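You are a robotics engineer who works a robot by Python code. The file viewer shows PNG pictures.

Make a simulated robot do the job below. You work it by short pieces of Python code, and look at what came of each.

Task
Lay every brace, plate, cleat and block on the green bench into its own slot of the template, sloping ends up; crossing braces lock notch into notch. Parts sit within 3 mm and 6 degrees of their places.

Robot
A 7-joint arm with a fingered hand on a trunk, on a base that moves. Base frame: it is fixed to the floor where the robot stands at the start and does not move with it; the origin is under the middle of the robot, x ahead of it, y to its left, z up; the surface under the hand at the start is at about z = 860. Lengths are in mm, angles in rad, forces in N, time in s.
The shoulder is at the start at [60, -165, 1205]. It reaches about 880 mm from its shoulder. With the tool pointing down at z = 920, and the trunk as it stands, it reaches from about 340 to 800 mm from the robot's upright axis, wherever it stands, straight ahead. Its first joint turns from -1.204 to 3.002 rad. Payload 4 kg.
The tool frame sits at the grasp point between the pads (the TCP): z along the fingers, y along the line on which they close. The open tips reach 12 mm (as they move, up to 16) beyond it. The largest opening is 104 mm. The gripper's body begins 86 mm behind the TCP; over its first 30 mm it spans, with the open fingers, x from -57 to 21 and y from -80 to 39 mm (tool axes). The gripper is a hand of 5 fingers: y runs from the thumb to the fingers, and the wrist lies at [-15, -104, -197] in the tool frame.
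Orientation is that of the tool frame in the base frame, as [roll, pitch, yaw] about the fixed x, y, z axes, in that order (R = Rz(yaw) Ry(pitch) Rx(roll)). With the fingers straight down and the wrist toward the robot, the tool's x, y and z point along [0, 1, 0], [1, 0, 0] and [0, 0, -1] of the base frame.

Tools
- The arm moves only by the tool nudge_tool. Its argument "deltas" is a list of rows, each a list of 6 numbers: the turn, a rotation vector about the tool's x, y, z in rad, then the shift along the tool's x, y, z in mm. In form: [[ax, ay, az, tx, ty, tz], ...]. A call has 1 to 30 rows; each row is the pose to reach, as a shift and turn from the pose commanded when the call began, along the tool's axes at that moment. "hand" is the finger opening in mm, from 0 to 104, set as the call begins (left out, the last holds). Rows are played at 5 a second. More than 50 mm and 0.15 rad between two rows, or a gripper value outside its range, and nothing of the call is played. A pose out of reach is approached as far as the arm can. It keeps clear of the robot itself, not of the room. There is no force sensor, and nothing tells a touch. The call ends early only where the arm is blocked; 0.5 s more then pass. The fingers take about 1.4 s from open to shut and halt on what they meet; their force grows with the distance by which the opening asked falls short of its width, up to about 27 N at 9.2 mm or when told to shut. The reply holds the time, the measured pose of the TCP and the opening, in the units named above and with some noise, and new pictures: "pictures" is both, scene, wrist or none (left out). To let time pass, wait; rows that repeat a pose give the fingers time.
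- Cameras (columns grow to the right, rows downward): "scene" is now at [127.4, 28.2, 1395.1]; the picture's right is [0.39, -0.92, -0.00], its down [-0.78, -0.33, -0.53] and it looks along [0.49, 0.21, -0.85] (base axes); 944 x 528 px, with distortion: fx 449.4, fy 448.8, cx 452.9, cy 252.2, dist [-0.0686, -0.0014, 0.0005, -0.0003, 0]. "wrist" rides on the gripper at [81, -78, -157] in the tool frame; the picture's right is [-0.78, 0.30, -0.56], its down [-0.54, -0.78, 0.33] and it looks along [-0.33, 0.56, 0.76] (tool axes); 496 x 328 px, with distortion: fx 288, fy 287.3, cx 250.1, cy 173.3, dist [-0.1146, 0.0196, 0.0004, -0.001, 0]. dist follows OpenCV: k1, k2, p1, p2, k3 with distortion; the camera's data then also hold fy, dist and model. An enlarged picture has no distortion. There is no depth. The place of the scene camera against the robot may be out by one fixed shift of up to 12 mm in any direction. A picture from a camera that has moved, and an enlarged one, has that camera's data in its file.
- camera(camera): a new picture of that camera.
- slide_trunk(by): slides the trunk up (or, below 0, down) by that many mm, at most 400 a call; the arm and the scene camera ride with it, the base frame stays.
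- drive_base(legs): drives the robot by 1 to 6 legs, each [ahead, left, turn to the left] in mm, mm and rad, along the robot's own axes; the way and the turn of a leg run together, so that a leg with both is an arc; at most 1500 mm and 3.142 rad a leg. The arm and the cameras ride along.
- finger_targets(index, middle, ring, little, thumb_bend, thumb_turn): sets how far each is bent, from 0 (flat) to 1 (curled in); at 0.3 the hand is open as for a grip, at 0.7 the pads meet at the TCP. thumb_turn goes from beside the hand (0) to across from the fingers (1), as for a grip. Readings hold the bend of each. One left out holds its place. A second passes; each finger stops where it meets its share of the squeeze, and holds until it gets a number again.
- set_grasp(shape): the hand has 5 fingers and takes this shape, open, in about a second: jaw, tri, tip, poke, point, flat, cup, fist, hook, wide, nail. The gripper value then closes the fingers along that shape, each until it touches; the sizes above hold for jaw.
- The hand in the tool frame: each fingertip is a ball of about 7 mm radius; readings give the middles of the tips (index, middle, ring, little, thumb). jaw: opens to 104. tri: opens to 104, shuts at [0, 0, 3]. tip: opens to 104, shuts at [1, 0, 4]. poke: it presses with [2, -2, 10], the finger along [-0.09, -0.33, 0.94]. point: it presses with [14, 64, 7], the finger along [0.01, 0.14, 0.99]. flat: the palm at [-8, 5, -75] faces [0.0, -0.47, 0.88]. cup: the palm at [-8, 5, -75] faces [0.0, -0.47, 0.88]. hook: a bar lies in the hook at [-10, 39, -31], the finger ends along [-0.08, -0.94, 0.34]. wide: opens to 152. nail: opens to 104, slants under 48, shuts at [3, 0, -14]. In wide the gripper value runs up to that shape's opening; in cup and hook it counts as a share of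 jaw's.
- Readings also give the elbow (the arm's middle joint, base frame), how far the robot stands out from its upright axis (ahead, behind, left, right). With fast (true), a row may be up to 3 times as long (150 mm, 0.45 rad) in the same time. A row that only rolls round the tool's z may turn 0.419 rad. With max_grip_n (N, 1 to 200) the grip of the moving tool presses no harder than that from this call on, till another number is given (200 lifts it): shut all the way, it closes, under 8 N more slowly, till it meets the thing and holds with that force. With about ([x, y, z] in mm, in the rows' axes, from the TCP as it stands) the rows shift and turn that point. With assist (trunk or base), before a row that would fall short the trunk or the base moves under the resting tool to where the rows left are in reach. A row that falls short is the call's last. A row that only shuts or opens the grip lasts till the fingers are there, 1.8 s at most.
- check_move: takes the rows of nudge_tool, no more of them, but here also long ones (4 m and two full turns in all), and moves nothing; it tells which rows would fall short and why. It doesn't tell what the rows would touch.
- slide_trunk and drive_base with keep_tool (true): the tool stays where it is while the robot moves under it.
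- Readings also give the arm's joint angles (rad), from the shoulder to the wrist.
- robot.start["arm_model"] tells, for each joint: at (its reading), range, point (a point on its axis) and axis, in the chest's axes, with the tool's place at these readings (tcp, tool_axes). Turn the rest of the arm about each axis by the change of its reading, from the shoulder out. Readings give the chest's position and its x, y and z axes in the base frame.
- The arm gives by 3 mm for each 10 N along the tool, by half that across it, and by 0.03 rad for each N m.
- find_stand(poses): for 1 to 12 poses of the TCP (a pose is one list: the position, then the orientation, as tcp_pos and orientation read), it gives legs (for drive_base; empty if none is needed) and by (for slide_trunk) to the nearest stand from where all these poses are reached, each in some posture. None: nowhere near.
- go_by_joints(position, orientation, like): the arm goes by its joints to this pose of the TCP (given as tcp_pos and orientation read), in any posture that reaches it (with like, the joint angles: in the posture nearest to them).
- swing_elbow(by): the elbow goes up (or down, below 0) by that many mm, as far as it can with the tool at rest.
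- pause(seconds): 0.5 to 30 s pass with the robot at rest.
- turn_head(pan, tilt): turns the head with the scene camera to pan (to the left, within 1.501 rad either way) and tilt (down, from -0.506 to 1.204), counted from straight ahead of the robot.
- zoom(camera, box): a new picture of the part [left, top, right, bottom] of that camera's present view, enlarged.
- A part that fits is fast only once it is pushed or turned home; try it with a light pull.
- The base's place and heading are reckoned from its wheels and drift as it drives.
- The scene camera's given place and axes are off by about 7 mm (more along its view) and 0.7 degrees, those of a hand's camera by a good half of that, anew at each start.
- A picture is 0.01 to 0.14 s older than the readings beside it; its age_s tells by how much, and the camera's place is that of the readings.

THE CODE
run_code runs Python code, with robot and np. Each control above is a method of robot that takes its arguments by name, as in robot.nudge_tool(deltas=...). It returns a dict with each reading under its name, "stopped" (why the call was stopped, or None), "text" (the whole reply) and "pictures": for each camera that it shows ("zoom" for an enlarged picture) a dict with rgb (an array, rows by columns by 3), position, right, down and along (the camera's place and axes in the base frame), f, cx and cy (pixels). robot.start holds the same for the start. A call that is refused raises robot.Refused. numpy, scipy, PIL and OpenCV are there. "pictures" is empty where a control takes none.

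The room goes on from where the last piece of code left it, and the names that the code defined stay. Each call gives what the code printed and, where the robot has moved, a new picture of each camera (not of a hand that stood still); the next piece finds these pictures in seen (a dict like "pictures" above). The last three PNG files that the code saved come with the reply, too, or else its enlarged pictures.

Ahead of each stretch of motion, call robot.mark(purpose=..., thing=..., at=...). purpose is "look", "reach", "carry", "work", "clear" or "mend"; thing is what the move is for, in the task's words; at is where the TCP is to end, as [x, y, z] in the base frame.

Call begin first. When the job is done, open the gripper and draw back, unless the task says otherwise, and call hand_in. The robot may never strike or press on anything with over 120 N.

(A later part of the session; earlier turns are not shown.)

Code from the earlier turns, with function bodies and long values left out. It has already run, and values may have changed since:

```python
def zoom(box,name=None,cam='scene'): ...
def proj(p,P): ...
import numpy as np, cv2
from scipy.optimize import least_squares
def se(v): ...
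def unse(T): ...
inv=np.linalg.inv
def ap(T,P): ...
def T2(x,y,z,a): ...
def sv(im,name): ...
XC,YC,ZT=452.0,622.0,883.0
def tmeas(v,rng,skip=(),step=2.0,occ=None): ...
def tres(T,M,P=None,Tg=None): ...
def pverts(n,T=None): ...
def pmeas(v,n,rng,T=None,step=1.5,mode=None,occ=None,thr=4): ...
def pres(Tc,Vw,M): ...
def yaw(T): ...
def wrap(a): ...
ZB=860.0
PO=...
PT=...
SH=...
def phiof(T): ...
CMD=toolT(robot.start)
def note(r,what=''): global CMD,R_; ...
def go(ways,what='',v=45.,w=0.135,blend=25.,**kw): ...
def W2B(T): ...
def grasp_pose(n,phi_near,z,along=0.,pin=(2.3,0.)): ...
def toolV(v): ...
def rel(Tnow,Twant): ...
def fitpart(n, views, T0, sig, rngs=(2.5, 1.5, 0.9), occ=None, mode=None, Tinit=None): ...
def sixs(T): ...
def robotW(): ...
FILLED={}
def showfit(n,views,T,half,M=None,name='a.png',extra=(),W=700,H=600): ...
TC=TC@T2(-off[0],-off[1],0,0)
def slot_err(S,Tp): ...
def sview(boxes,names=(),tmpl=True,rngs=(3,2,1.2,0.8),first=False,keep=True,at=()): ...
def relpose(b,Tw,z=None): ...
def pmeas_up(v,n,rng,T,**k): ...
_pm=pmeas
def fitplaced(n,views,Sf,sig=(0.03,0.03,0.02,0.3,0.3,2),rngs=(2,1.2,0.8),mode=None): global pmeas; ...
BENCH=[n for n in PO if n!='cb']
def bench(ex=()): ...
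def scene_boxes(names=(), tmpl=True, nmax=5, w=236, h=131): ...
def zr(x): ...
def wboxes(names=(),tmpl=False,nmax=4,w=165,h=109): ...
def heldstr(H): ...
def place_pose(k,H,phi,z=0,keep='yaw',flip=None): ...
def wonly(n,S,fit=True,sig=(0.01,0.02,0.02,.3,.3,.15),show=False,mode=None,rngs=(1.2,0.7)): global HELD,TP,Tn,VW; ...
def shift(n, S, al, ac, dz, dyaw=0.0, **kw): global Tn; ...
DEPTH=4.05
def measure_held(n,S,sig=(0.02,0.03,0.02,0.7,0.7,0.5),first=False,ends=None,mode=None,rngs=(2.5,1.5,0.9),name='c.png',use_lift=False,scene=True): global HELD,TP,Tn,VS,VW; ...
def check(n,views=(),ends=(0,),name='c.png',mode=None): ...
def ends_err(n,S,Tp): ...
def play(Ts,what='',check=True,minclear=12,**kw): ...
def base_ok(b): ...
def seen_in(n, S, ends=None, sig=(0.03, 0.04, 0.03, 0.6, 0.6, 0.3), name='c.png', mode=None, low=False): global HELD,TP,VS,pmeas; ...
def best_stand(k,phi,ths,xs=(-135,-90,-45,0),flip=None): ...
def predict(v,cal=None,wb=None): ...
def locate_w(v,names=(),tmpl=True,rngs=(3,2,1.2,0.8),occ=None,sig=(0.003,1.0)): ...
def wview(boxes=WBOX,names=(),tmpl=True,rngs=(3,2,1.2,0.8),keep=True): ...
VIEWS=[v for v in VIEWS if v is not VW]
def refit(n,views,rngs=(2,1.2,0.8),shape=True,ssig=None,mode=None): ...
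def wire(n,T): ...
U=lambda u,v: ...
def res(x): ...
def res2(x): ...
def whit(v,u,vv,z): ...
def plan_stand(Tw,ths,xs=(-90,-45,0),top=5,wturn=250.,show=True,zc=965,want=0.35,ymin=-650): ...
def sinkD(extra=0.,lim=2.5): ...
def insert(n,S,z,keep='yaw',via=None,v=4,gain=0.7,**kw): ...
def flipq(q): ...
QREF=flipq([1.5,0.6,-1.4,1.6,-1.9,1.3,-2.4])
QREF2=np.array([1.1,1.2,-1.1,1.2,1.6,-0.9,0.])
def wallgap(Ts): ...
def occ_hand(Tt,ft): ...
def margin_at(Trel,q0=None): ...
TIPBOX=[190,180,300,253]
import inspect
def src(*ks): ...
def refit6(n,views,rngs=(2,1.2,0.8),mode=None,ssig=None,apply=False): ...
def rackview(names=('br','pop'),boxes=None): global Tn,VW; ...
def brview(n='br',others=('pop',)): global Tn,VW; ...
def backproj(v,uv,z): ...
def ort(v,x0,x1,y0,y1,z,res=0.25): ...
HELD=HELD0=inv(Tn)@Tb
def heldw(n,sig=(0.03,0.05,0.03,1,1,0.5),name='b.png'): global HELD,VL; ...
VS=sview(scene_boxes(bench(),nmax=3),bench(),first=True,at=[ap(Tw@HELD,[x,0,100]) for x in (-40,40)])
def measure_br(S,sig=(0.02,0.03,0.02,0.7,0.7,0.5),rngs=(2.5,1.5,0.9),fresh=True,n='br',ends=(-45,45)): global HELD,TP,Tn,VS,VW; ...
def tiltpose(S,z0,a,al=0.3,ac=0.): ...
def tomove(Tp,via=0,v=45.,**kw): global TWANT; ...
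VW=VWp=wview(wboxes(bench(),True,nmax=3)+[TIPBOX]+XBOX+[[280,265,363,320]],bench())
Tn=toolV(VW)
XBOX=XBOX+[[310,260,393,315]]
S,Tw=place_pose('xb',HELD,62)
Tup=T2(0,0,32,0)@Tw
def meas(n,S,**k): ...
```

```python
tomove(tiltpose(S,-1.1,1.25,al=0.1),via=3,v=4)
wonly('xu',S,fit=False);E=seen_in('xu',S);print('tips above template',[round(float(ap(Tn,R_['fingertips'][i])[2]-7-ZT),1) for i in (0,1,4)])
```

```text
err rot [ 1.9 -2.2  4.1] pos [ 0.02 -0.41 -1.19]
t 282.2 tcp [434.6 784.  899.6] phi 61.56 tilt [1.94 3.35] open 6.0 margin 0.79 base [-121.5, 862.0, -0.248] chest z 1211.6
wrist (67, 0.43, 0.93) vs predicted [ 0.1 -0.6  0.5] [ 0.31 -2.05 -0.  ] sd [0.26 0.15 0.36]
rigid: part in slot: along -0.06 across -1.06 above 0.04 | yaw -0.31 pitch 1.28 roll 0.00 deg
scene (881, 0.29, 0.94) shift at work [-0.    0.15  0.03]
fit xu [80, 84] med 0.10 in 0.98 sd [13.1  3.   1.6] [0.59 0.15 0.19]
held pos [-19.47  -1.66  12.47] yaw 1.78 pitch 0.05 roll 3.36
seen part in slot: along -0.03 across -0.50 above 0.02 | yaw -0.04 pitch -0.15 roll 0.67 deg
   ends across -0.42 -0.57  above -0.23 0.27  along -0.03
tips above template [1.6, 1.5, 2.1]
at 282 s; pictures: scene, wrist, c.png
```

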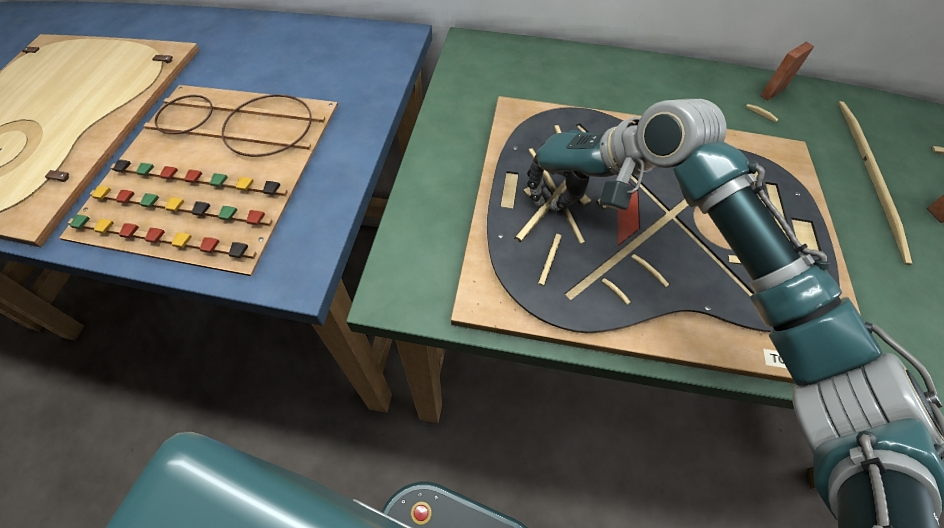

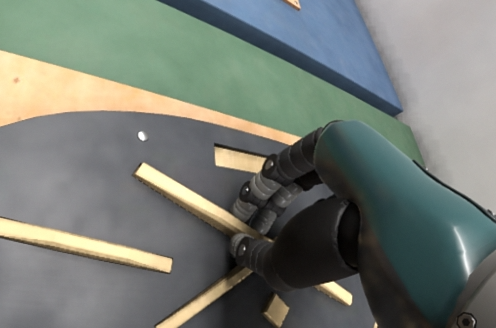

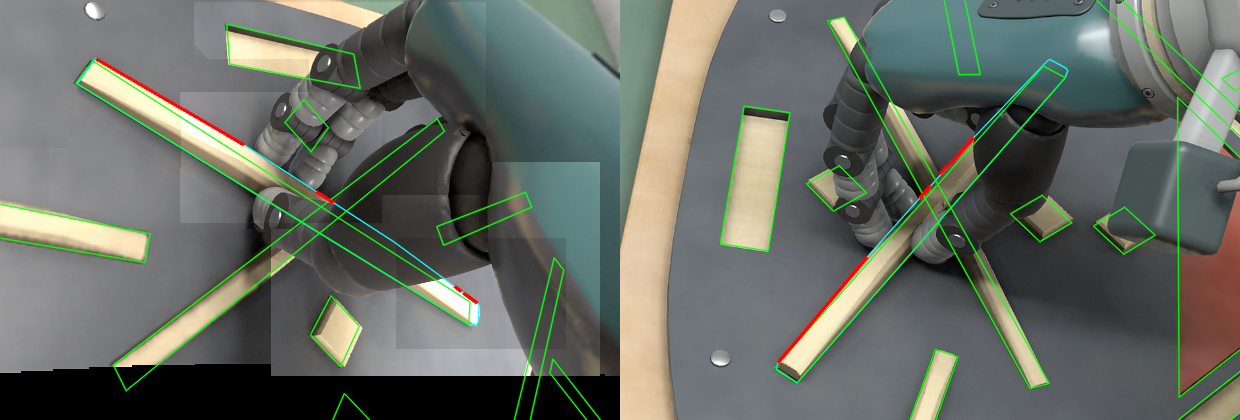

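```python
def ends_view(n,S,T,half=14,views=None,name='a.png'):
    L=SH[PT[n]][1][0]/2;rows=[]
    for cam,v in (views or (('wrist',VW),('scene',VS))):
        row=[]
        for x in (-L,L):
            P=ap(T,[x*0.96,0,2]);u=proj(v.full,ap(v.G@inv(v.T),P))[0];Wd,Ht=(496,328) if cam=='wrist' else (944,528);w,h=(83,55) if cam=='wrist' else (157,88)
            if 0<u[0]<Wd and 0<u[1]<Ht:
                l=int(np.clip(u[0]-w/2,0,Wd-w));t=int(np.clip(u[1]-h/2,0,Ht-h));v.add(robot.zoom(camera=cam,box=[l,t,l+w,t+h])['pictures']['zoom'])
            row.append(np.asarray(v.crop(P,half,W=600,H=400)))
        rows.append(np.concatenate(row,1))
    sv(np.concatenate(rows,0).astype(np.uint8),name)
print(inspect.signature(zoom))
ends_view('xu',S,TP)
```

```text
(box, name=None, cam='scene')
at 282 s; pictures: a.png
```

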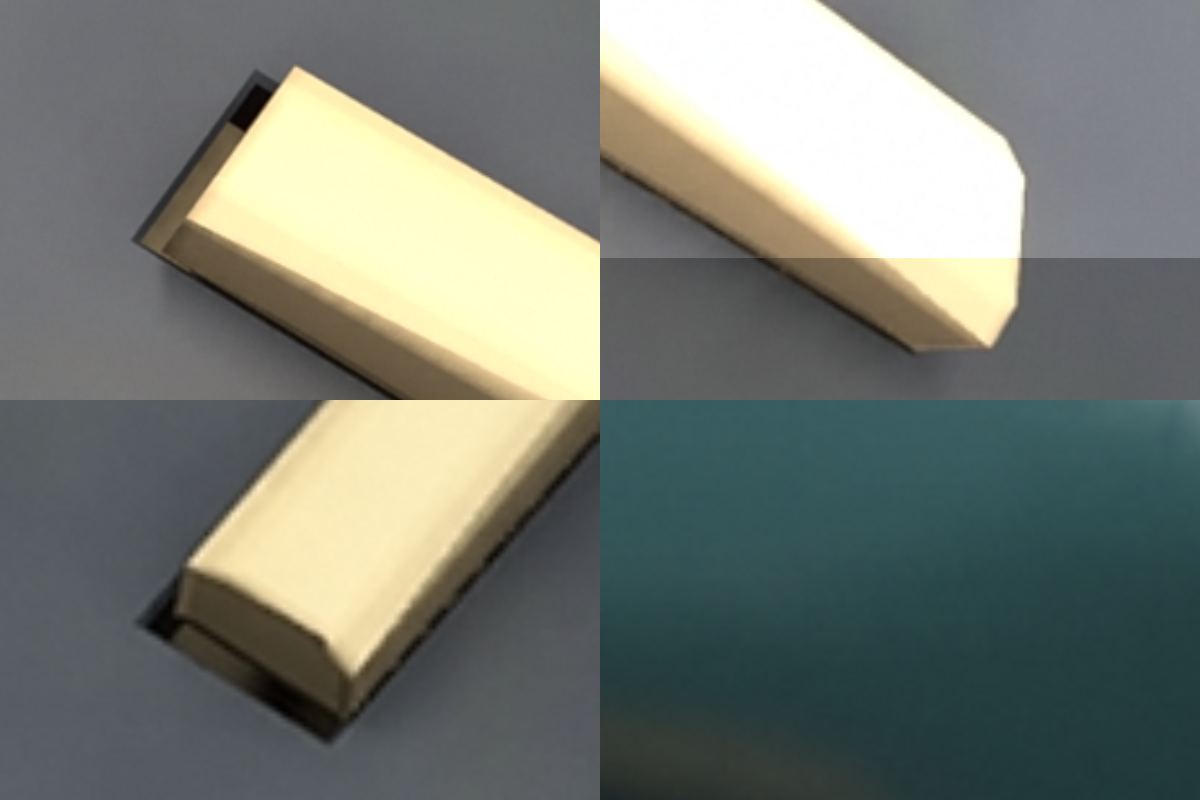

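```python
shift('xu',S,-0.3,0.95,-0.4,dyaw=0.1,fit=False);E=seen_in('xu',S);print('tips above template',[round(float(ap(Tn,R_['fingertips'][i])[2]-7-ZT),1) for i in (0,1,4)]);ends_view('xu',S,TP)
```

```text
err rot [ 0.  -0.1  1.7] pos [-0.34 -0.41 -0.33]
t 282.6 tcp [434.9 784.4 899.5] phi 61.56 tilt [1.94 3.35] open 6.0 margin 0.79 base [-121.5, 862.0, -0.248] chest z 1211.4
wrist (68, 0.33, 0.93) vs predicted [ 0.8 -1.8 -0.8] [ 0.7  -2.35 -0.14] sd [0.28 0.14 0.32]
rigid: part in slot: along -0.35 across -0.33 above 0.12 | yaw 0.02 pitch -0.23 roll 0.60 deg
scene (884, 0.3, 0.91) shift at work [0.02 0.25 0.04]
fit xu [102, 83] med 0.17 in 0.97 sd [11.2  1.4  0.8] [0.11 0.09 0.11]
held pos [-19.61  -1.78  12.69] yaw 2.19 pitch 0.50 roll 4.19
seen part in slot: along -0.21 across -0.43 above -0.11 | yaw -0.42 pitch -0.71 roll -0.22 deg
   ends across 0.29 -1.15  above -1.32 1.10  along -0.21
tips above template [1.6, 1.6, 2.2]
at 283 s; pictures: scene, wrist, c.png, a.png
```

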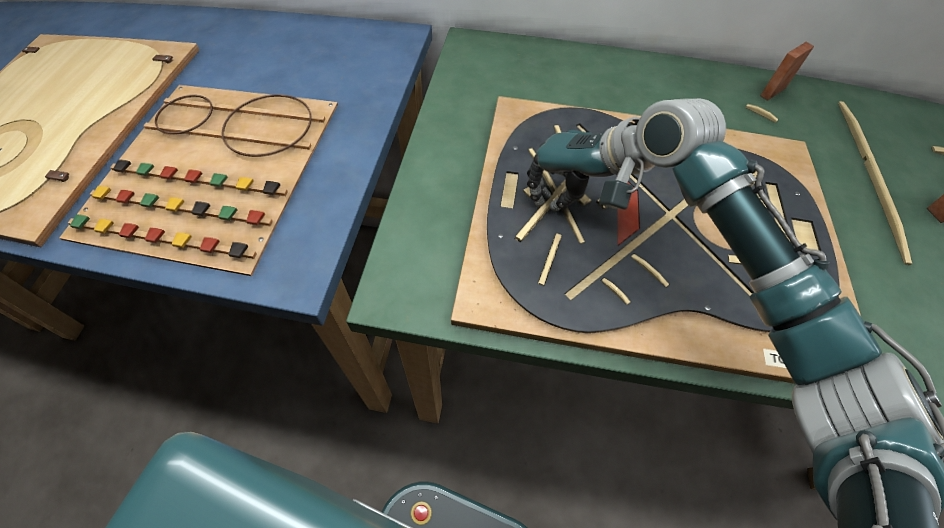

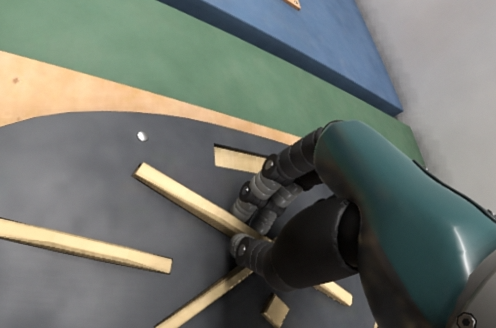

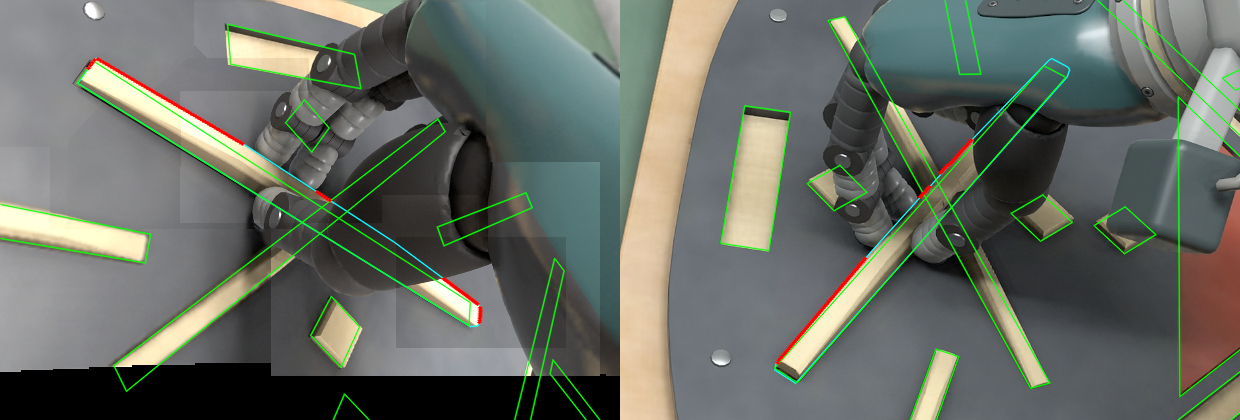

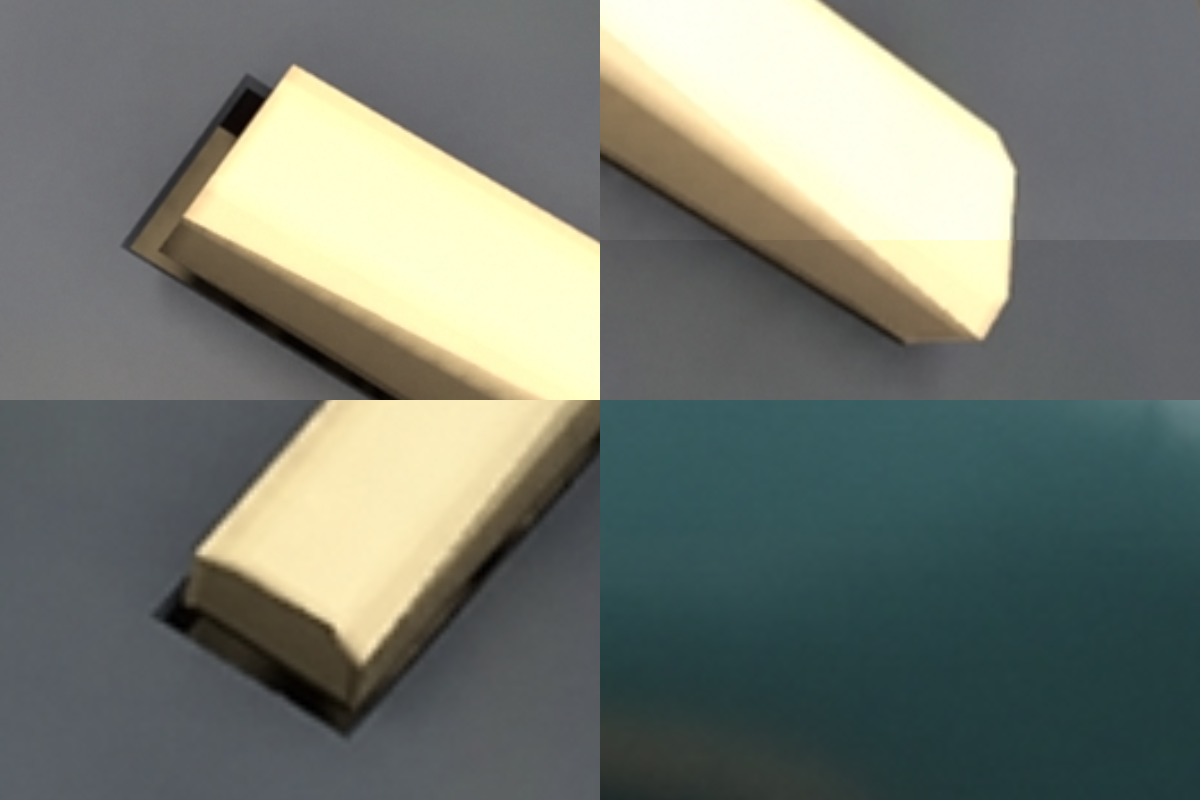

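```python
shift('xu',S,-0.8,0.15,-0.3,dyaw=0.2,fit=False);E=seen_in('xu',S);print('tips above template',[round(float(ap(Tn,R_['fingertips'][i])[2]-7-ZT),1) for i in (0,1,4)]);ends_view('xu',S,TP)
```

```text
err rot [ 1.   3.4 -5.3] pos [-0.62 -0.18 -0.31]
t 283.0 tcp [434.7 784.4 899.5] phi 62.06 tilt [1.74 3.4 ] open 6.0 margin 0.79 base [-121.5, 861.9, -0.248] chest z 1211.4
wrist (68, 0.26, 0.79) vs predicted [-2.   0.1  0.1] [ 0.64 -1.05 -1.51] sd [0.15 0.14 0.34]
rigid: part in slot: along 0.17 across -0.67 above 0.51 | yaw -0.10 pitch -0.66 roll -0.18 deg
scene (882, 0.29, 0.91) shift at work [-0.16  0.19  0.11]
fit xu [105, 83] med 0.15 in 0.98 sd [11.3  1.4  0.8] [0.1  0.09 0.11]
held pos [-19.7   -1.65  13.15] yaw 2.56 pitch 0.66 roll 4.86
seen part in slot: along 0.25 across -0.50 above 0.07 | yaw -0.49 pitch -0.84 roll -0.85 deg
   ends across 0.31 -1.32  above -1.37 1.51  along 0.25
tips above template [2.3, 2.2, 2.9]
at 283 s; pictures: scene, wrist, c.png, a.png
```

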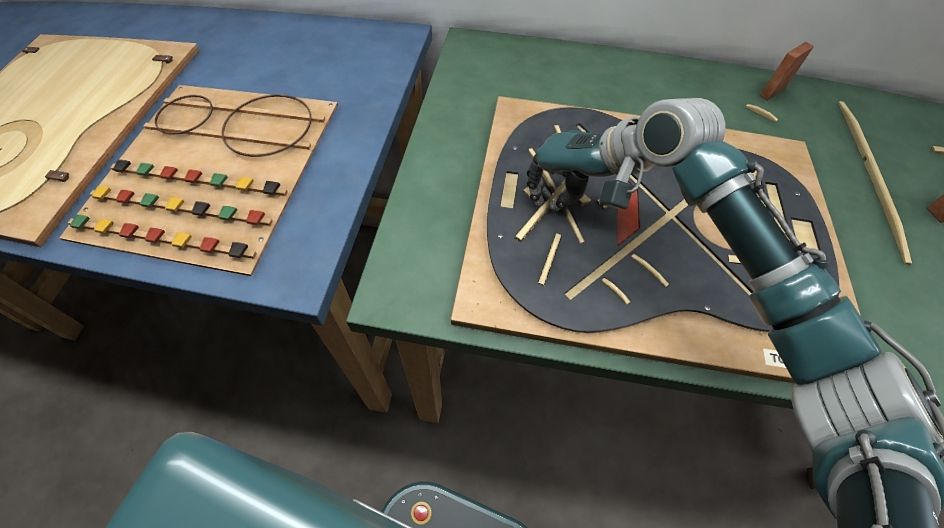

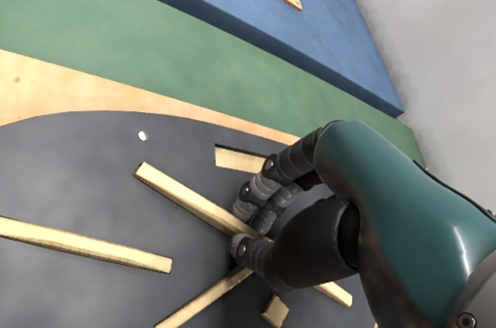

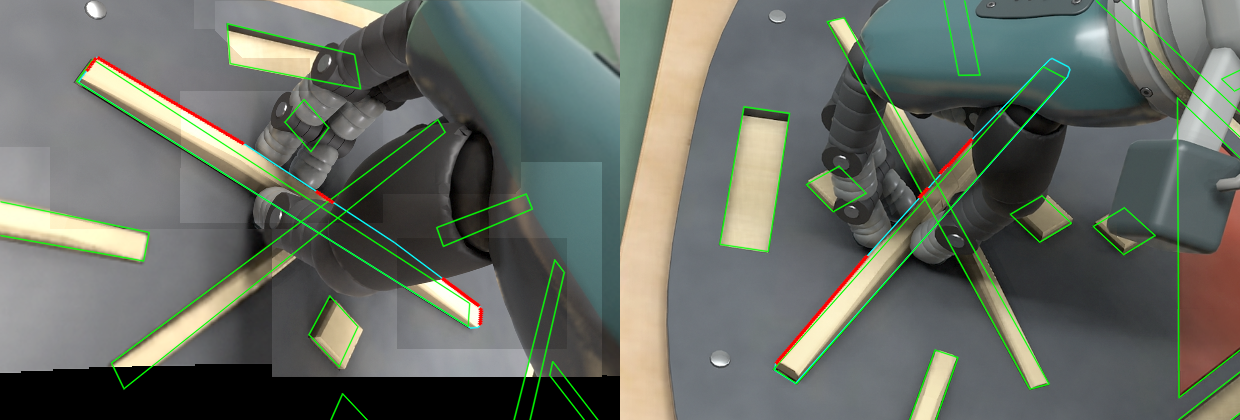

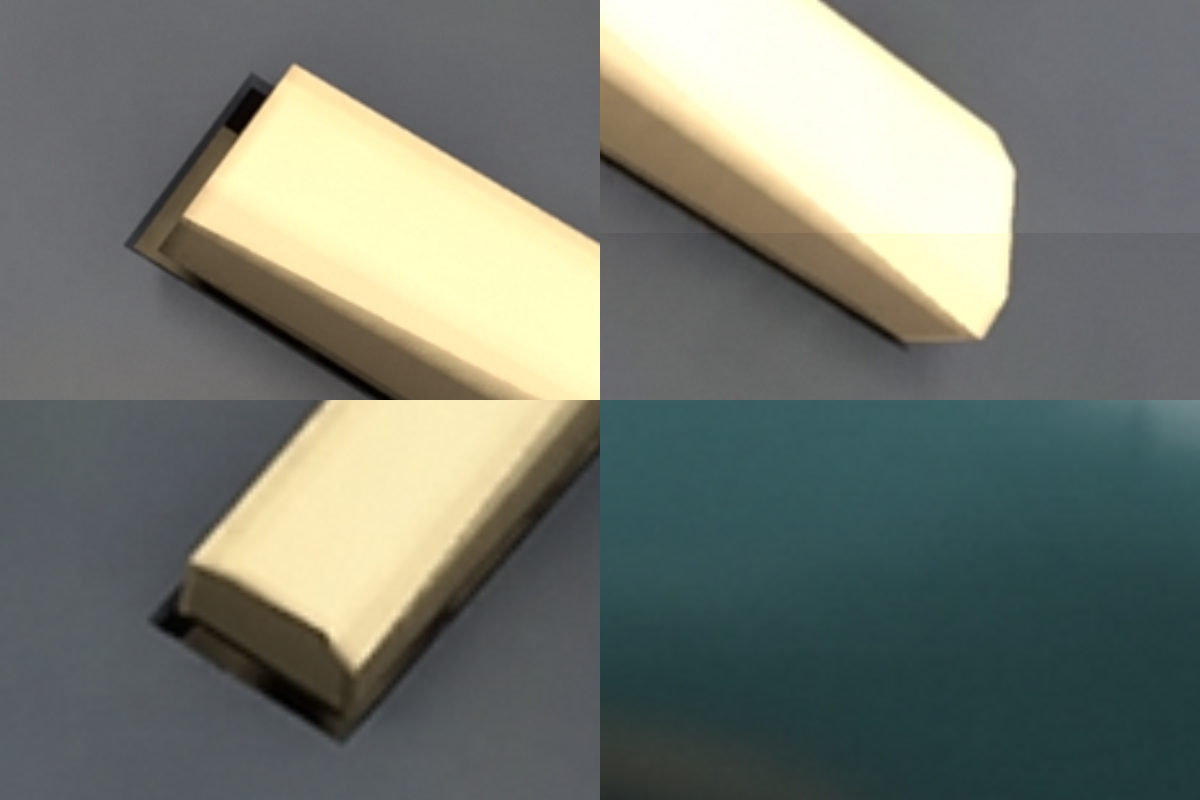

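```python
src('locate_w','locate','tsamp','tmeas')
s=open('lib23.py').read();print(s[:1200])
r=robot.zoom(camera='scene',box=[510,160,610,216]);sv(r['pictures']['zoom']['rgb'],'a.png')
r=robot.zoom(camera='wrist',box=[195,190,305,295]);sv(r['pictures']['zoom']['rgb'],'b.png')
```

```text
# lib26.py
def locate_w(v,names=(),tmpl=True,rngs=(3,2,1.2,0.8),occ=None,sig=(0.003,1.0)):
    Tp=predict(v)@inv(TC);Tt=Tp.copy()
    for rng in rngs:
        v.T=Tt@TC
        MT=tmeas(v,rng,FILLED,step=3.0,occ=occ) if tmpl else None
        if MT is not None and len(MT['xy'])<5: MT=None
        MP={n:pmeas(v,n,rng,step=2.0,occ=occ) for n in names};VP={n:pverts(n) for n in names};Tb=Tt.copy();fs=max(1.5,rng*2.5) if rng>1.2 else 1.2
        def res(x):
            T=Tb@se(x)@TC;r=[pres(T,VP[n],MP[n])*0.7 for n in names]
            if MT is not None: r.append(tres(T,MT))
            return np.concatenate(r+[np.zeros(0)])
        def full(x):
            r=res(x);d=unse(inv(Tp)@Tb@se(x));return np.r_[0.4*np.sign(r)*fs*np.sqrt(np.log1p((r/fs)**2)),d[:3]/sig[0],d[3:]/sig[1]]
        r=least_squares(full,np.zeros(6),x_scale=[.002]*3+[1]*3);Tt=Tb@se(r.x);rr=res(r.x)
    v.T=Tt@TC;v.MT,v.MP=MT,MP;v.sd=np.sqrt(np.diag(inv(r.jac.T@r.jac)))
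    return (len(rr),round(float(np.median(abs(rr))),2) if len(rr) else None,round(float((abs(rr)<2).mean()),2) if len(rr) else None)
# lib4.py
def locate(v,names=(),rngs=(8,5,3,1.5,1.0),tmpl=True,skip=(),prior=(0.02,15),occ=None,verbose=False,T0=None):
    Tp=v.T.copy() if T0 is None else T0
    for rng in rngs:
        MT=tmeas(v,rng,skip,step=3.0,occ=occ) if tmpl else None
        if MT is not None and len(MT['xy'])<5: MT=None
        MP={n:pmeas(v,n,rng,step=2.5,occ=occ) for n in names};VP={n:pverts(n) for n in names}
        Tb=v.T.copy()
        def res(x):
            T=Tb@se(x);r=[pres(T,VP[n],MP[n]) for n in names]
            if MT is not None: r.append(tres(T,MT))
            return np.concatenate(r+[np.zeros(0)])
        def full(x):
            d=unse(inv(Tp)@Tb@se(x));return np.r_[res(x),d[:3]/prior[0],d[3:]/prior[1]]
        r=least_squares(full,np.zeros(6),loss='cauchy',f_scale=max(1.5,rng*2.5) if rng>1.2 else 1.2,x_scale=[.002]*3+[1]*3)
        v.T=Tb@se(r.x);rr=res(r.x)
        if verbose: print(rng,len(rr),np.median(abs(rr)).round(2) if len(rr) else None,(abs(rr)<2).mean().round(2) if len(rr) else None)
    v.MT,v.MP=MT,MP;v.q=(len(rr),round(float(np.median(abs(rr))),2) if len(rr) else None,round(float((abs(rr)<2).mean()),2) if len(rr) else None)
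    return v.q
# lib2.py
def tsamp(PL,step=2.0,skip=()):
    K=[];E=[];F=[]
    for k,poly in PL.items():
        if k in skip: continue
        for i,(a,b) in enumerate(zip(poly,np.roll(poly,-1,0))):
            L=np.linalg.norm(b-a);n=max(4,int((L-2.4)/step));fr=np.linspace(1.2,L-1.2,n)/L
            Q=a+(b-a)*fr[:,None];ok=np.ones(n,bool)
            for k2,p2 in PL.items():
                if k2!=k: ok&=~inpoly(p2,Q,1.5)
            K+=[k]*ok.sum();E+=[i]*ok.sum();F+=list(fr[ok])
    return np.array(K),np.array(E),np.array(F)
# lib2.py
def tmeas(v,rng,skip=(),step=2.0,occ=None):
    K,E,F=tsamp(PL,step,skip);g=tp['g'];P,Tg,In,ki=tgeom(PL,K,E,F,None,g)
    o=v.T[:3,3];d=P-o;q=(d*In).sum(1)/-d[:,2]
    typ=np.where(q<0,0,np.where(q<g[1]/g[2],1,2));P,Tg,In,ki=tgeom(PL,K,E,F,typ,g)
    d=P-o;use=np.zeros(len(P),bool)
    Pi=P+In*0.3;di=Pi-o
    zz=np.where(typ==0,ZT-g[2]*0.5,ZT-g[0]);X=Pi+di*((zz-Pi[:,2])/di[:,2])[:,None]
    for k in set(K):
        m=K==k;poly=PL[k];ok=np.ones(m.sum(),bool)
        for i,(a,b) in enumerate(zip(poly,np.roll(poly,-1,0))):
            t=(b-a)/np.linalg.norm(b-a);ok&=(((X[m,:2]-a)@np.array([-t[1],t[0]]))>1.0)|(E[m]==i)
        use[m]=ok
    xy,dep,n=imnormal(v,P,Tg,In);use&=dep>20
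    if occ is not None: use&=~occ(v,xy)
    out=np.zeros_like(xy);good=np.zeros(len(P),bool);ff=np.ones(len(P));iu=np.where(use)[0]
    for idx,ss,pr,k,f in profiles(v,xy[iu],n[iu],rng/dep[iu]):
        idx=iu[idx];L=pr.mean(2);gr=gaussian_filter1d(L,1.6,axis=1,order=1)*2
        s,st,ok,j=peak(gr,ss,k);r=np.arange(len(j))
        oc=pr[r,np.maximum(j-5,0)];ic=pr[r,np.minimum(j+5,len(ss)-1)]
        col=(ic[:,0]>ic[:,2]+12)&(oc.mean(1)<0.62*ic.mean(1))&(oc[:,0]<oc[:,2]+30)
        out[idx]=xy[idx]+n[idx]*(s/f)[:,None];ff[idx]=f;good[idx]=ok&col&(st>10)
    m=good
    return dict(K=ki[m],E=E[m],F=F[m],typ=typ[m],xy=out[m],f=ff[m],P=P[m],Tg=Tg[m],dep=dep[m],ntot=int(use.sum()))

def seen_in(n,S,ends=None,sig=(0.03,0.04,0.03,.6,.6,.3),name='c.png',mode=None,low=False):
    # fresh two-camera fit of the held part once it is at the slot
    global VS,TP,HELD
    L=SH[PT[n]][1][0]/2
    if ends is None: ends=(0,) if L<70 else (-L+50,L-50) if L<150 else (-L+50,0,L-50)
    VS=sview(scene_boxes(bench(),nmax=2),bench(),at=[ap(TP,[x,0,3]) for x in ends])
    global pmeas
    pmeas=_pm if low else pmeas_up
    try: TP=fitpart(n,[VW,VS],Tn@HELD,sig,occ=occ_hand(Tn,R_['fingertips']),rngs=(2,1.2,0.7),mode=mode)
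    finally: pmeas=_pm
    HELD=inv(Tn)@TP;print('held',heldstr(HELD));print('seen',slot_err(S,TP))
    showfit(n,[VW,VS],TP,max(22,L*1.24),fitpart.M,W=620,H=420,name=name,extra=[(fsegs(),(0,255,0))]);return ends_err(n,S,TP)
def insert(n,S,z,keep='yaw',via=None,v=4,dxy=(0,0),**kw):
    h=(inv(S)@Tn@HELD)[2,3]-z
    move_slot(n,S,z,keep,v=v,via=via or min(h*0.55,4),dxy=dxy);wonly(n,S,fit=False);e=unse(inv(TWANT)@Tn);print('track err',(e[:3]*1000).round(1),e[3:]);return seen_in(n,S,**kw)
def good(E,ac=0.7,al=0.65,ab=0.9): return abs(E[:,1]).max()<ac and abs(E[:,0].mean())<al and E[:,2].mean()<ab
at 283 s; pictures: a.png, b.png
```

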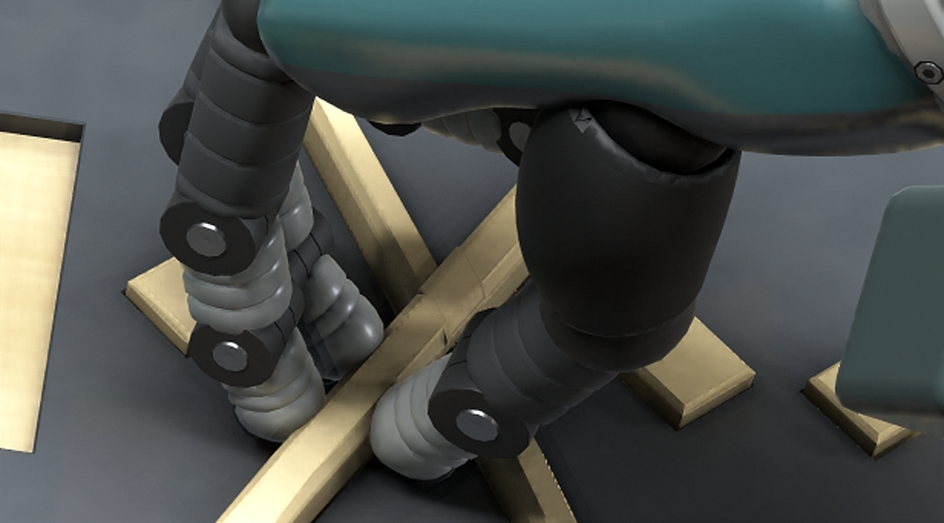

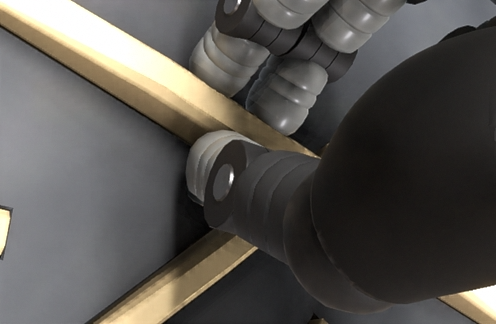

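```python
open('lib31.py','w').write('''
def seated(): return [n for n in FILLED.values() if n not in('br','pop')]
def settle_seated(views,names):
    # in-plane poses of seated parts from well-placed views
    for n in names:
        global pmeas
        pmeas=pmeas_up
        try:
            import io,contextlib
            with contextlib.redirect_stdout(io.StringIO()): T=fitpart(n,views,NOM.setdefault(n,PO[n].copy()),(1e-4,1e-4,0.004,0.3,0.3,1e-3),rngs=(1.2,0.8))
        finally: pmeas=_pm
        PO[n]=T
def locate_w2(v,names=(),seat=(),rngs=(2,1.2,0.8),occ=None,sig=(0.003,1.0)):
    Tp=predict(v)@inv(TC);Tt=toolV(v)
    for rng in rngs:
        v.T=Tt@TC
        MT=tmeas(v,rng,FILLED,step=2.0,occ=occ)
        if len(MT['xy'])<5: MT=None
        MP={n:pmeas(v,n,rng,step=2.0,occ=occ) for n in names};MP.update({n:pmeas_up(v,n,rng,PO[n],step=2.5,occ=occ) for n in seat});VP={n:pverts(n) for n in MP};Tb=Tt.copy();fs=max(1.5,rng*2.5) if rng>1.2 else 1.2
        def res(x):
            T=Tb@se(x)@TC;r=[pres(T,VP[n],MP[n])*0.5 for n in MP]
            if MT is not None: r.append(tres(T,MT))
            return np.concatenate(r+[np.zeros(0)])
        def full(x):
            r=res(x);d=unse(inv(Tp)@Tb@se(x));return np.r_[0.4*np.sign(r)*fs*np.sqrt(np.log1p((r/fs)**2)),d[:3]/sig[0],d[3:]/sig[1]]
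        r=least_squares(full,np.zeros(6),x_scale=[.002]*3+[1]*3);Tt=Tb@se(r.x);rr=res(r.x)
    v.T=Tt@TC;v.sd=np.sqrt(np.diag(inv(r.jac.T@r.jac)));d=unse(inv(Tp)@Tt)
    print('wrist2',len(rr),round(float(np.median(abs(rr))),2),{n:len(M['i']) for n,M in MP.items() if len(M['i'])},'vs pred',(d[:3]*1000).round(1),d[3:],'sd',v.sd[3:])
''')
exec(open('lib31.py').read());NOM={}
sc=[v for v in VIEWS[-40:] if v.T[2,3]>1350];print(len(sc))
good_sc=[VIEWS[i] for i in range(len(VIEWS)-45,len(VIEWS)) if VIEWS[i].T[2,3]>1350]
print([(i,VIEWS[i].T[:2,3].round().tolist()) for i in range(len(VIEWS)-45,len(VIEWS)) if VIEWS[i].T[2,3]>1350])
```

```text
21
[(107, [74.0, 362.0]), (109, [74.0, 357.0]), (110, [95.0, 156.0]), (111, [74.0, 175.0]), (113, [74.0, 175.0]), (116, [74.0, 175.0]), (118, [74.0, 171.0]), (119, [-17.0, 120.0]), (120, [73.0, 418.0]), (122, [74.0, 418.0]), (125, [73.0, 418.0]), (127, [73.0, 411.0]), (129, [-18.0, 1028.0]), (130, [-18.0, 1028.0]), (132, [-18.0, 1029.0]), (134, [-18.0, 1029.0]), (136, [-18.0, 1029.0]), (139, [-18.0, 1029.0]), (140, [-20.0, 1026.0]), (141, [-5.0, 871.0]), (143, [-3.0, 874.0]), (145, [-3.0, 874.0]), (147, [-3.0, 874.0]), (149, [-4.0, 874.0]), (151, [-4.0, 874.0])]
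at 283 s; pictures: none, as the robot has not moved
```

```python
settle_seated([VIEWS[i] for i in (127,139,140,141)],seated())
for n in seated(): print(n,sixs(inv(NOM[n])@PO[n]))
oc=occ_hand(Tn,R_['fingertips'])
for b in ([0,205,165,314],[130,250,295,328],[195,130,305,203],[250,270,333,325]): VW.add(robot.zoom(camera='wrist',box=b)['pictures']['zoom'])
locate_w2(VW,bench(),['la','xl','cb','f2a','f1b'],occ=oc);Tn=toolV(VW)
T=fitpart('xu',[VW,VS],TP,(0.03,0.04,0.03,1,1,1),occ=occ_hand(Tn,R_['fingertips']),rngs=(1.2,0.7));print(slot_err(S,T));ends_err('xu',S,T);print(heldstr(inv(Tn)@T))
print('tips above template',[round(float(ap(Tn,R_['fingertips'][i])[2]-7-ZT),1) for i in (0,1,4)])
showfit('xu',[VW,VS],T,120,fitpart.M,W=800,H=560,name='c.png')
```

```text
cb rot(deg) [ 0.   -0.   -0.04] pos [-0.32 -0.22 -0.  ]
ca rot(deg) [ 0.  0. -0.] pos [ 0.29  0.42 -0.  ]
cc rot(deg) [ 0.    0.   -0.04] pos [-0.27 -0.16 -0.  ]
lb rot(deg) [ 0.   -0.    0.08] pos [ 0.    0.16 -0.  ]
la rot(deg) [-0.   -0.   -0.17] pos [-0.26 -0.1  -0.  ]
f1b rot(deg) [-0.   -0.    0.08] pos [ 0.28 -0.5  -0.  ]
shb rot(deg) [ 0.   -0.   -0.19] pos [0.17 0.42 0.  ]
f2a rot(deg) [-0.   -0.    0.04] pos [ 0.19 -0.32 -0.  ]
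f2b rot(deg) [ 0.    0.   -0.07] pos [-0.17 -0.35 -0.  ]
sha rot(deg) [ 0.    0.   -0.25] pos [0.33 0.44 0.  ]
xl rot(deg) [ 0. -0. -0.] pos [ 0.01  0.24 -0.  ]
wrist2 161 0.24 {'la': 33, 'xl': 22, 'cb': 10} vs pred [ 0.5 -2.5  1.3] [ 1.47 -0.6  -0.64] sd [0.15 0.07 0.19]
fit xu [138, 113] med 0.41 in 0.90 sd [10.   1.3  0.8] [0.11 0.08 0.11]
part in slot: along -0.48 across -0.49 above -0.12 | yaw -0.34 pitch -0.61 roll -1.15 deg
   ends across 0.08 -1.06  above -1.16 0.91  along -0.48
pos [-19.76  -2.    12.53] yaw 2.36 pitch 0.27 roll 5.00
tips above template [1.4, 1.4, 2.1]
at 283 s; pictures: c.png
```

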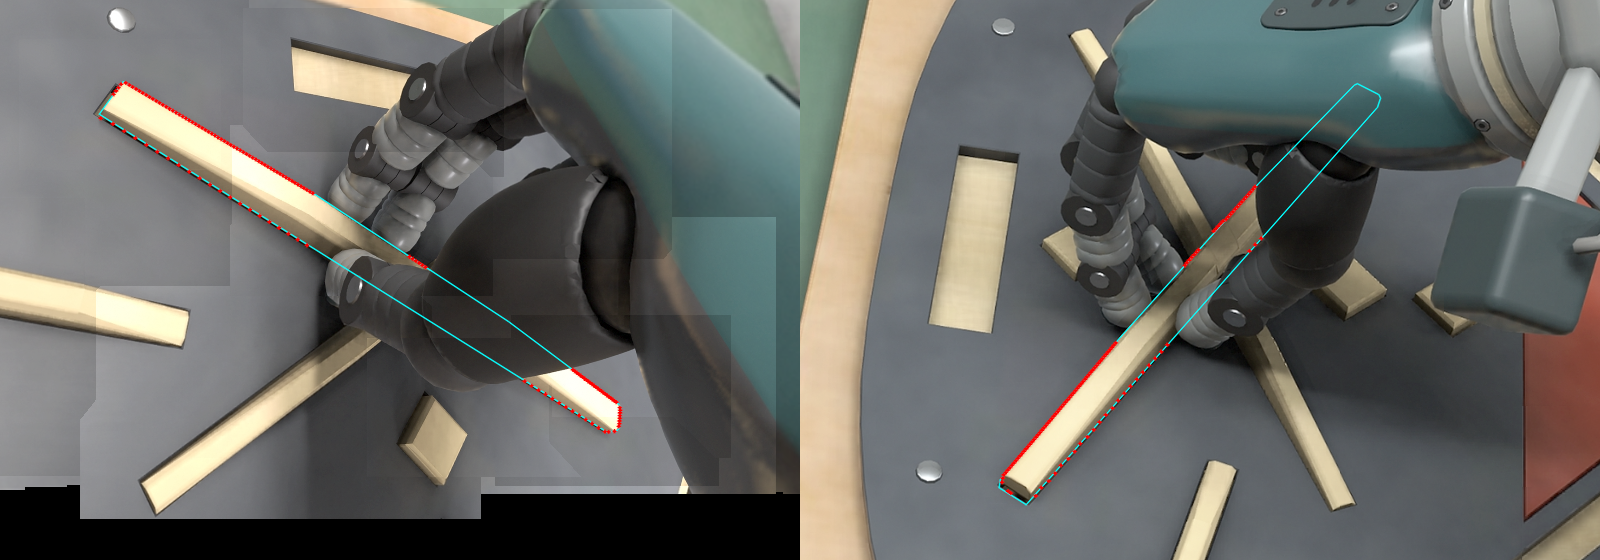

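```python
HOLDING=None
robot.mark(purpose='clear',thing='brace',at=zr(CMD[:3,3]+[0,0,85]))
play([CMD@T2(0,0,-1.0,0)],'open xu',hand=13)
def view2(seat,extra=()):
    global VW,Tn
    VW=wview(wboxes(bench(),True,nmax=3)+[TIPBOX]+XBOX+list(extra),bench(),keep=False);Tn=toolV(VW)
    locate_w2(VW,bench(),seat,occ=occ_hand(Tn,R_['fingertips']));Tn=toolV(VW)
view2(['la','xl','cb'],[[0,205,165,314],[130,250,295,328]])
Sf=S@T2(0,0,-DEPTH,0)
T=fitplaced('xu',[VW],Sf,rngs=(3,2,1),sig=(0.03,0.03,0.005,0.25,0.25,3))
VS=sview(scene_boxes(bench(),nmax=2),bench(),at=[ap(Sf,[x,0,3]) for x in (-50,0)])
ends_view('xu',S,Sf)
r=robot.zoom(camera='scene',box=[510,160,610,216]);sv(r['pictures']['zoom']['rgb'],'b.png')
```

```text
err rot [-0.  -0.1  2. ] pos [0.48 1.24 2.39]
t 284.1 tcp [434.9 785.8 898.2] phi 61.94 tilt [1.74 3.39] open 13.0 margin 0.79 base [-121.5, 862.0, -0.248] chest z 1211.4
wrist (42, 0.41, 0.74) vs predicted [ 0.1 -0.3  0.7] [ 0.32 -0.83 -0.1 ] sd [0.1  0.26 0.36]
wrist2 127 0.23 {'la': 36, 'xl': 20, 'cb': 10} vs pred [ 0.3  0.6 -0.7] [ 0.05 -0.75 -0.13] sd [0.13 0.17 0.23]
fit xu [122] med 0.15 in 0.99 sd [12.5  4.6  2.6] [0.24 0.22 0.39]
xu part in slot: along -0.05 across 0.07 above 0.29 | yaw 0.08 pitch 0.03 roll 0.14 deg
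scene (880, 0.28, 0.92) shift at work [-0.1   0.23  0.15]
at 284 s; pictures: scene, wrist, a.png, b.png
```

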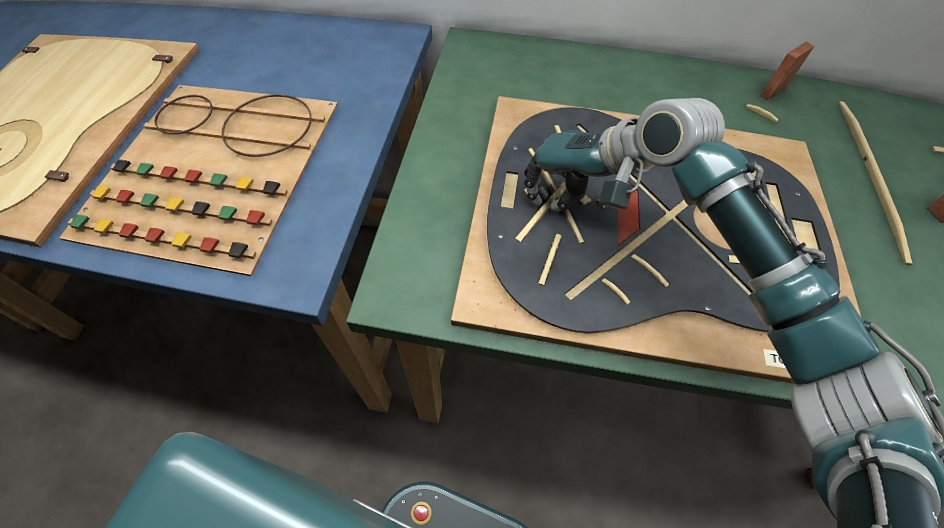

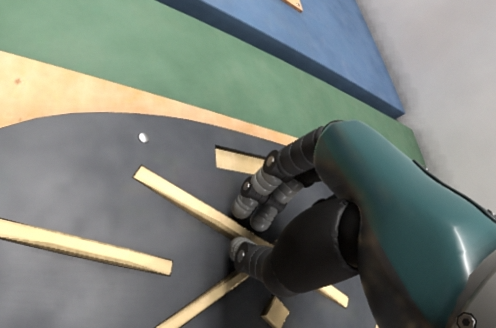

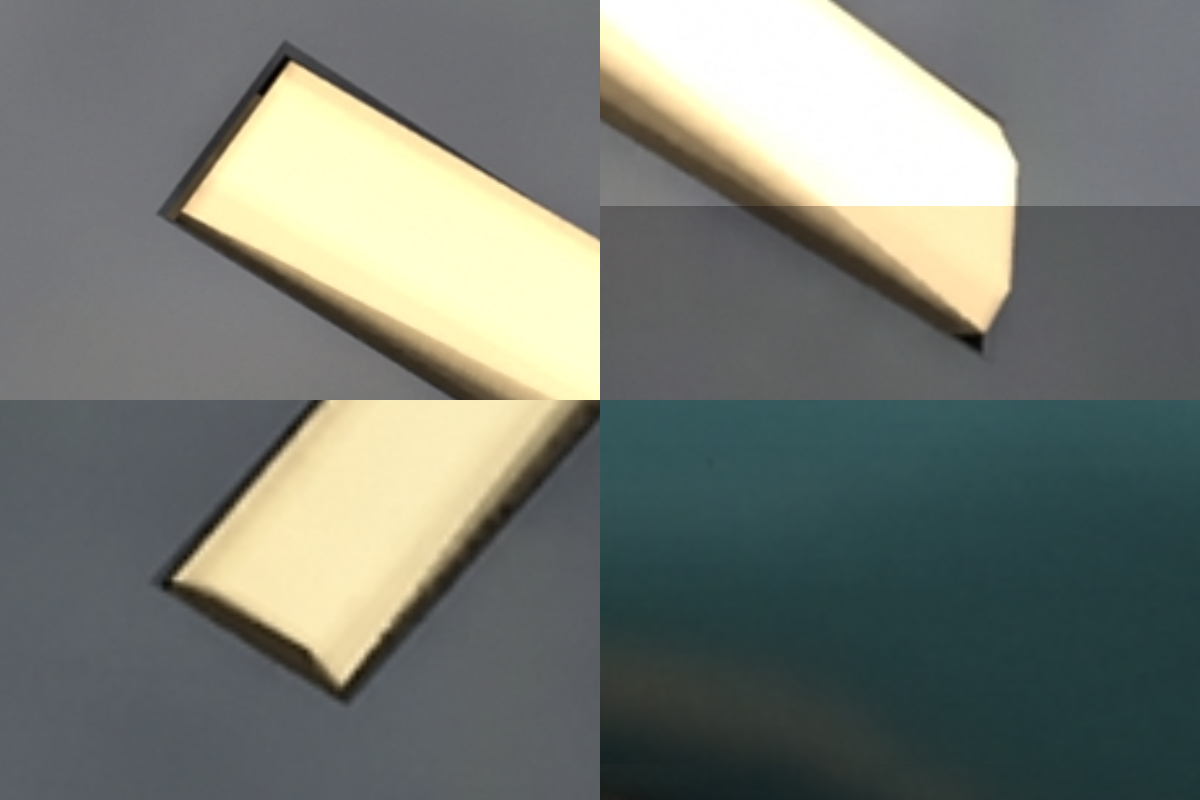

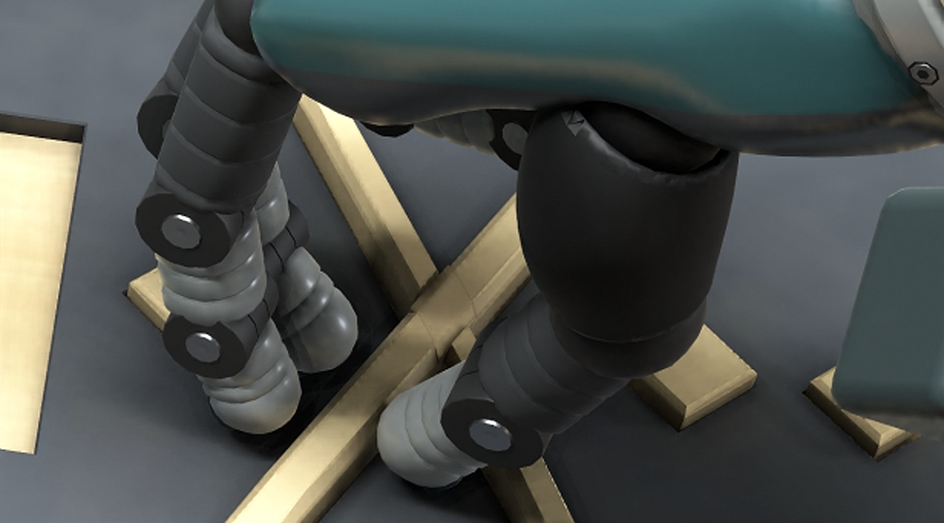

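```python
FILLED['xb']='xu';PO['xu']=Sf;VWp=VW
print(R_['fingertips'],(inv(Tn)@Sf)[:3,3])
Tg_=grasp_pose('pop',90,ZB+18.6,along=-7,pin=(0,-0.5));print(Tg_[:3,3],np.degrees(phiof(Tg_)),robotW())
Hn=inv(Tg_)@PO['pop'];S_,Tw_=place_pose('pop',Hn,90);print(Tw_[:3,3])
def both(Ts,ths,xs=(-135,-90,-45,0),ys=np.arange(-100,1100,40),top=6,want=0.45,wturn=150):
    b0=robotW();out=[]
    for th in np.radians(ths):
        for bx in xs:
            for by in ys:
                b=np.array([bx,by,th]);ms=[];rs=[]
                for T in Ts:
                    Tr=inv(T2(bx,by,0,th))@T;x,y=Tr[:2,3];ph=np.degrees(phiof(Tr));rs.append((round(x),round(y),round(ph)))
                    if not(200<x<800 and -650<y<200 and -100<ph<130 and np.hypot(x,y)>400): ms.append(-1);break
                else:
                    if not base_ok(b): continue
                    for T in Ts:
                        Tr=inv(T2(bx,by,0,th))@T;ms.append(margin_at(Tr,QREF if Tr[1,3]>-350 else QREF2)[0])
                        if ms[-1]<0.15: break
                if min(ms)<0.15: continue
                out.append((np.linalg.norm(b[:2]-b0[:2])+wturn*abs(wrap(th-b0[2]))+2500*max(0,want-min(ms)),b,rs,np.round(ms,2)))
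    out.sort(key=lambda a:a[0])
    for o in out[:top]: print(round(o[0]),o[1][:2],round(np.degrees(o[1][2])),o[2],o[3])
    return out
o=both([Tg_,Tw_],[0,10,20,30],ys=np.arange(200,560,40),top=10,want=0.55)
```

```text
[[8.8, 12.0, 4.6], [-7.7, 11.0, 4.3], [-25.3, -4.4, -64.5], [-37.6, -5.4, -70.1], [0.6, -15.3, 2.4]] [-20.04  -3.34  16.3 ]
[570.57  21.19 876.78] 89.99587365452697 [-123.06  872.66   -0.21]
[450.82 458.7  888.78]
585 [  0. 360.] 10 [(503, -433, 80), (461, 19, 80)] [0.55 0.64]
598 [  0. 320.] 0 [(571, -299, 90), (451, 139, 90)] [0.59 0.77]
624 [  0. 320.] 10 [(510, -393, 80), (468, 58, 80)] [0.62 0.7 ]
626 [  0. 360.] 0 [(571, -339, 90), (451, 99, 90)] [0.52 0.75]
629 [-45. 280.] 0 [(616, -259, 90), (496, 179, 90)] [0.56 0.61]
637 [  0. 280.] 0 [(571, -259, 90), (451, 179, 90)] [0.64 0.66]
642 [-45. 320.] 20 [(476, -491, 70), (513, -39, 70)] [0.59 0.74]
650 [  0. 320.] 20 [(434, -476, 70), (471, -24, 70)] [0.67 0.58]
655 [-45. 280.] 10 [(561, -362, 80), (519, 90, 80)] [0.59 0.84]
662 [-45. 320.] 10 [(554, -401, 80), (512, 50, 80)] [0.53 0.86]
at 284 s; pictures: none, as the robot has not moved
```

```python
BN=o[0][1]
robot.mark(purpose='reach',thing='plate',at=zr(W2B(Tg_)[:3,3]))
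U=lambda dz,dy=0:T2(0,0,dz,0)@CMD@T2(0,dy,0,0)
L_=[U(2.5,-0.8),U(9,-1),U(25,-1)]
play(L_,'up')
go([T2(0,0,45,0)@CMD,relpose(BN,Tg_,1000)],'away',hand=26)
T=check('xu',[VWp],ends=(-55,55));T=check('xl',[],ends=(-55,55),name='b.png')
r=robot.zoom(camera='scene',box=[490,130,630,250]);sv(r['pictures']['zoom']['rgb'],'a.png')
```

```text
err rot [ 0. -0.  0.] pos [ 1.41  0.05 -0.46]
t 285.2 tcp [433.2 785.6 923.6] phi 61.94 tilt [1.74 3.39] open 13.0 margin 0.80 base [-121.5, 862.0, -0.248] chest z 1211.3
err rot [ 0.6 -3.  -3. ] pos [-1.42 -1.34  0.8 ]
t 288.5 tcp [260.7 317.2 999.2] phi 65.96 tilt [ 0.14 -0.1 ] open 25.9 margin 0.28 base [-121.5, 862.0, -0.248] chest z 1208.8
scene (1368, 0.18, 0.97) shift at work [-0.03  0.15  0.18]
fit xu [123, 167] med 0.11 in 0.99 sd [8.6 1.7 0.8] [0.23 0.08 0.12]
xu part in slot: along -0.04 across 0.08 above 0.25 | yaw 0.13 pitch 0.09 roll -0.24 deg
scene (1369, 0.23, 0.96) shift at work [0.1  0.2  0.16]
fit xl [164] med 0.13 in 1.00 sd [13.5  6.7  3.3] [0.29 0.26 0.53]
xl part in slot: along 0.05 across 0.06 above 0.25 | yaw 0.04 pitch -0.15 roll -0.24 deg
at 288 s; pictures: scene, wrist, c.png, b.png, a.png
```

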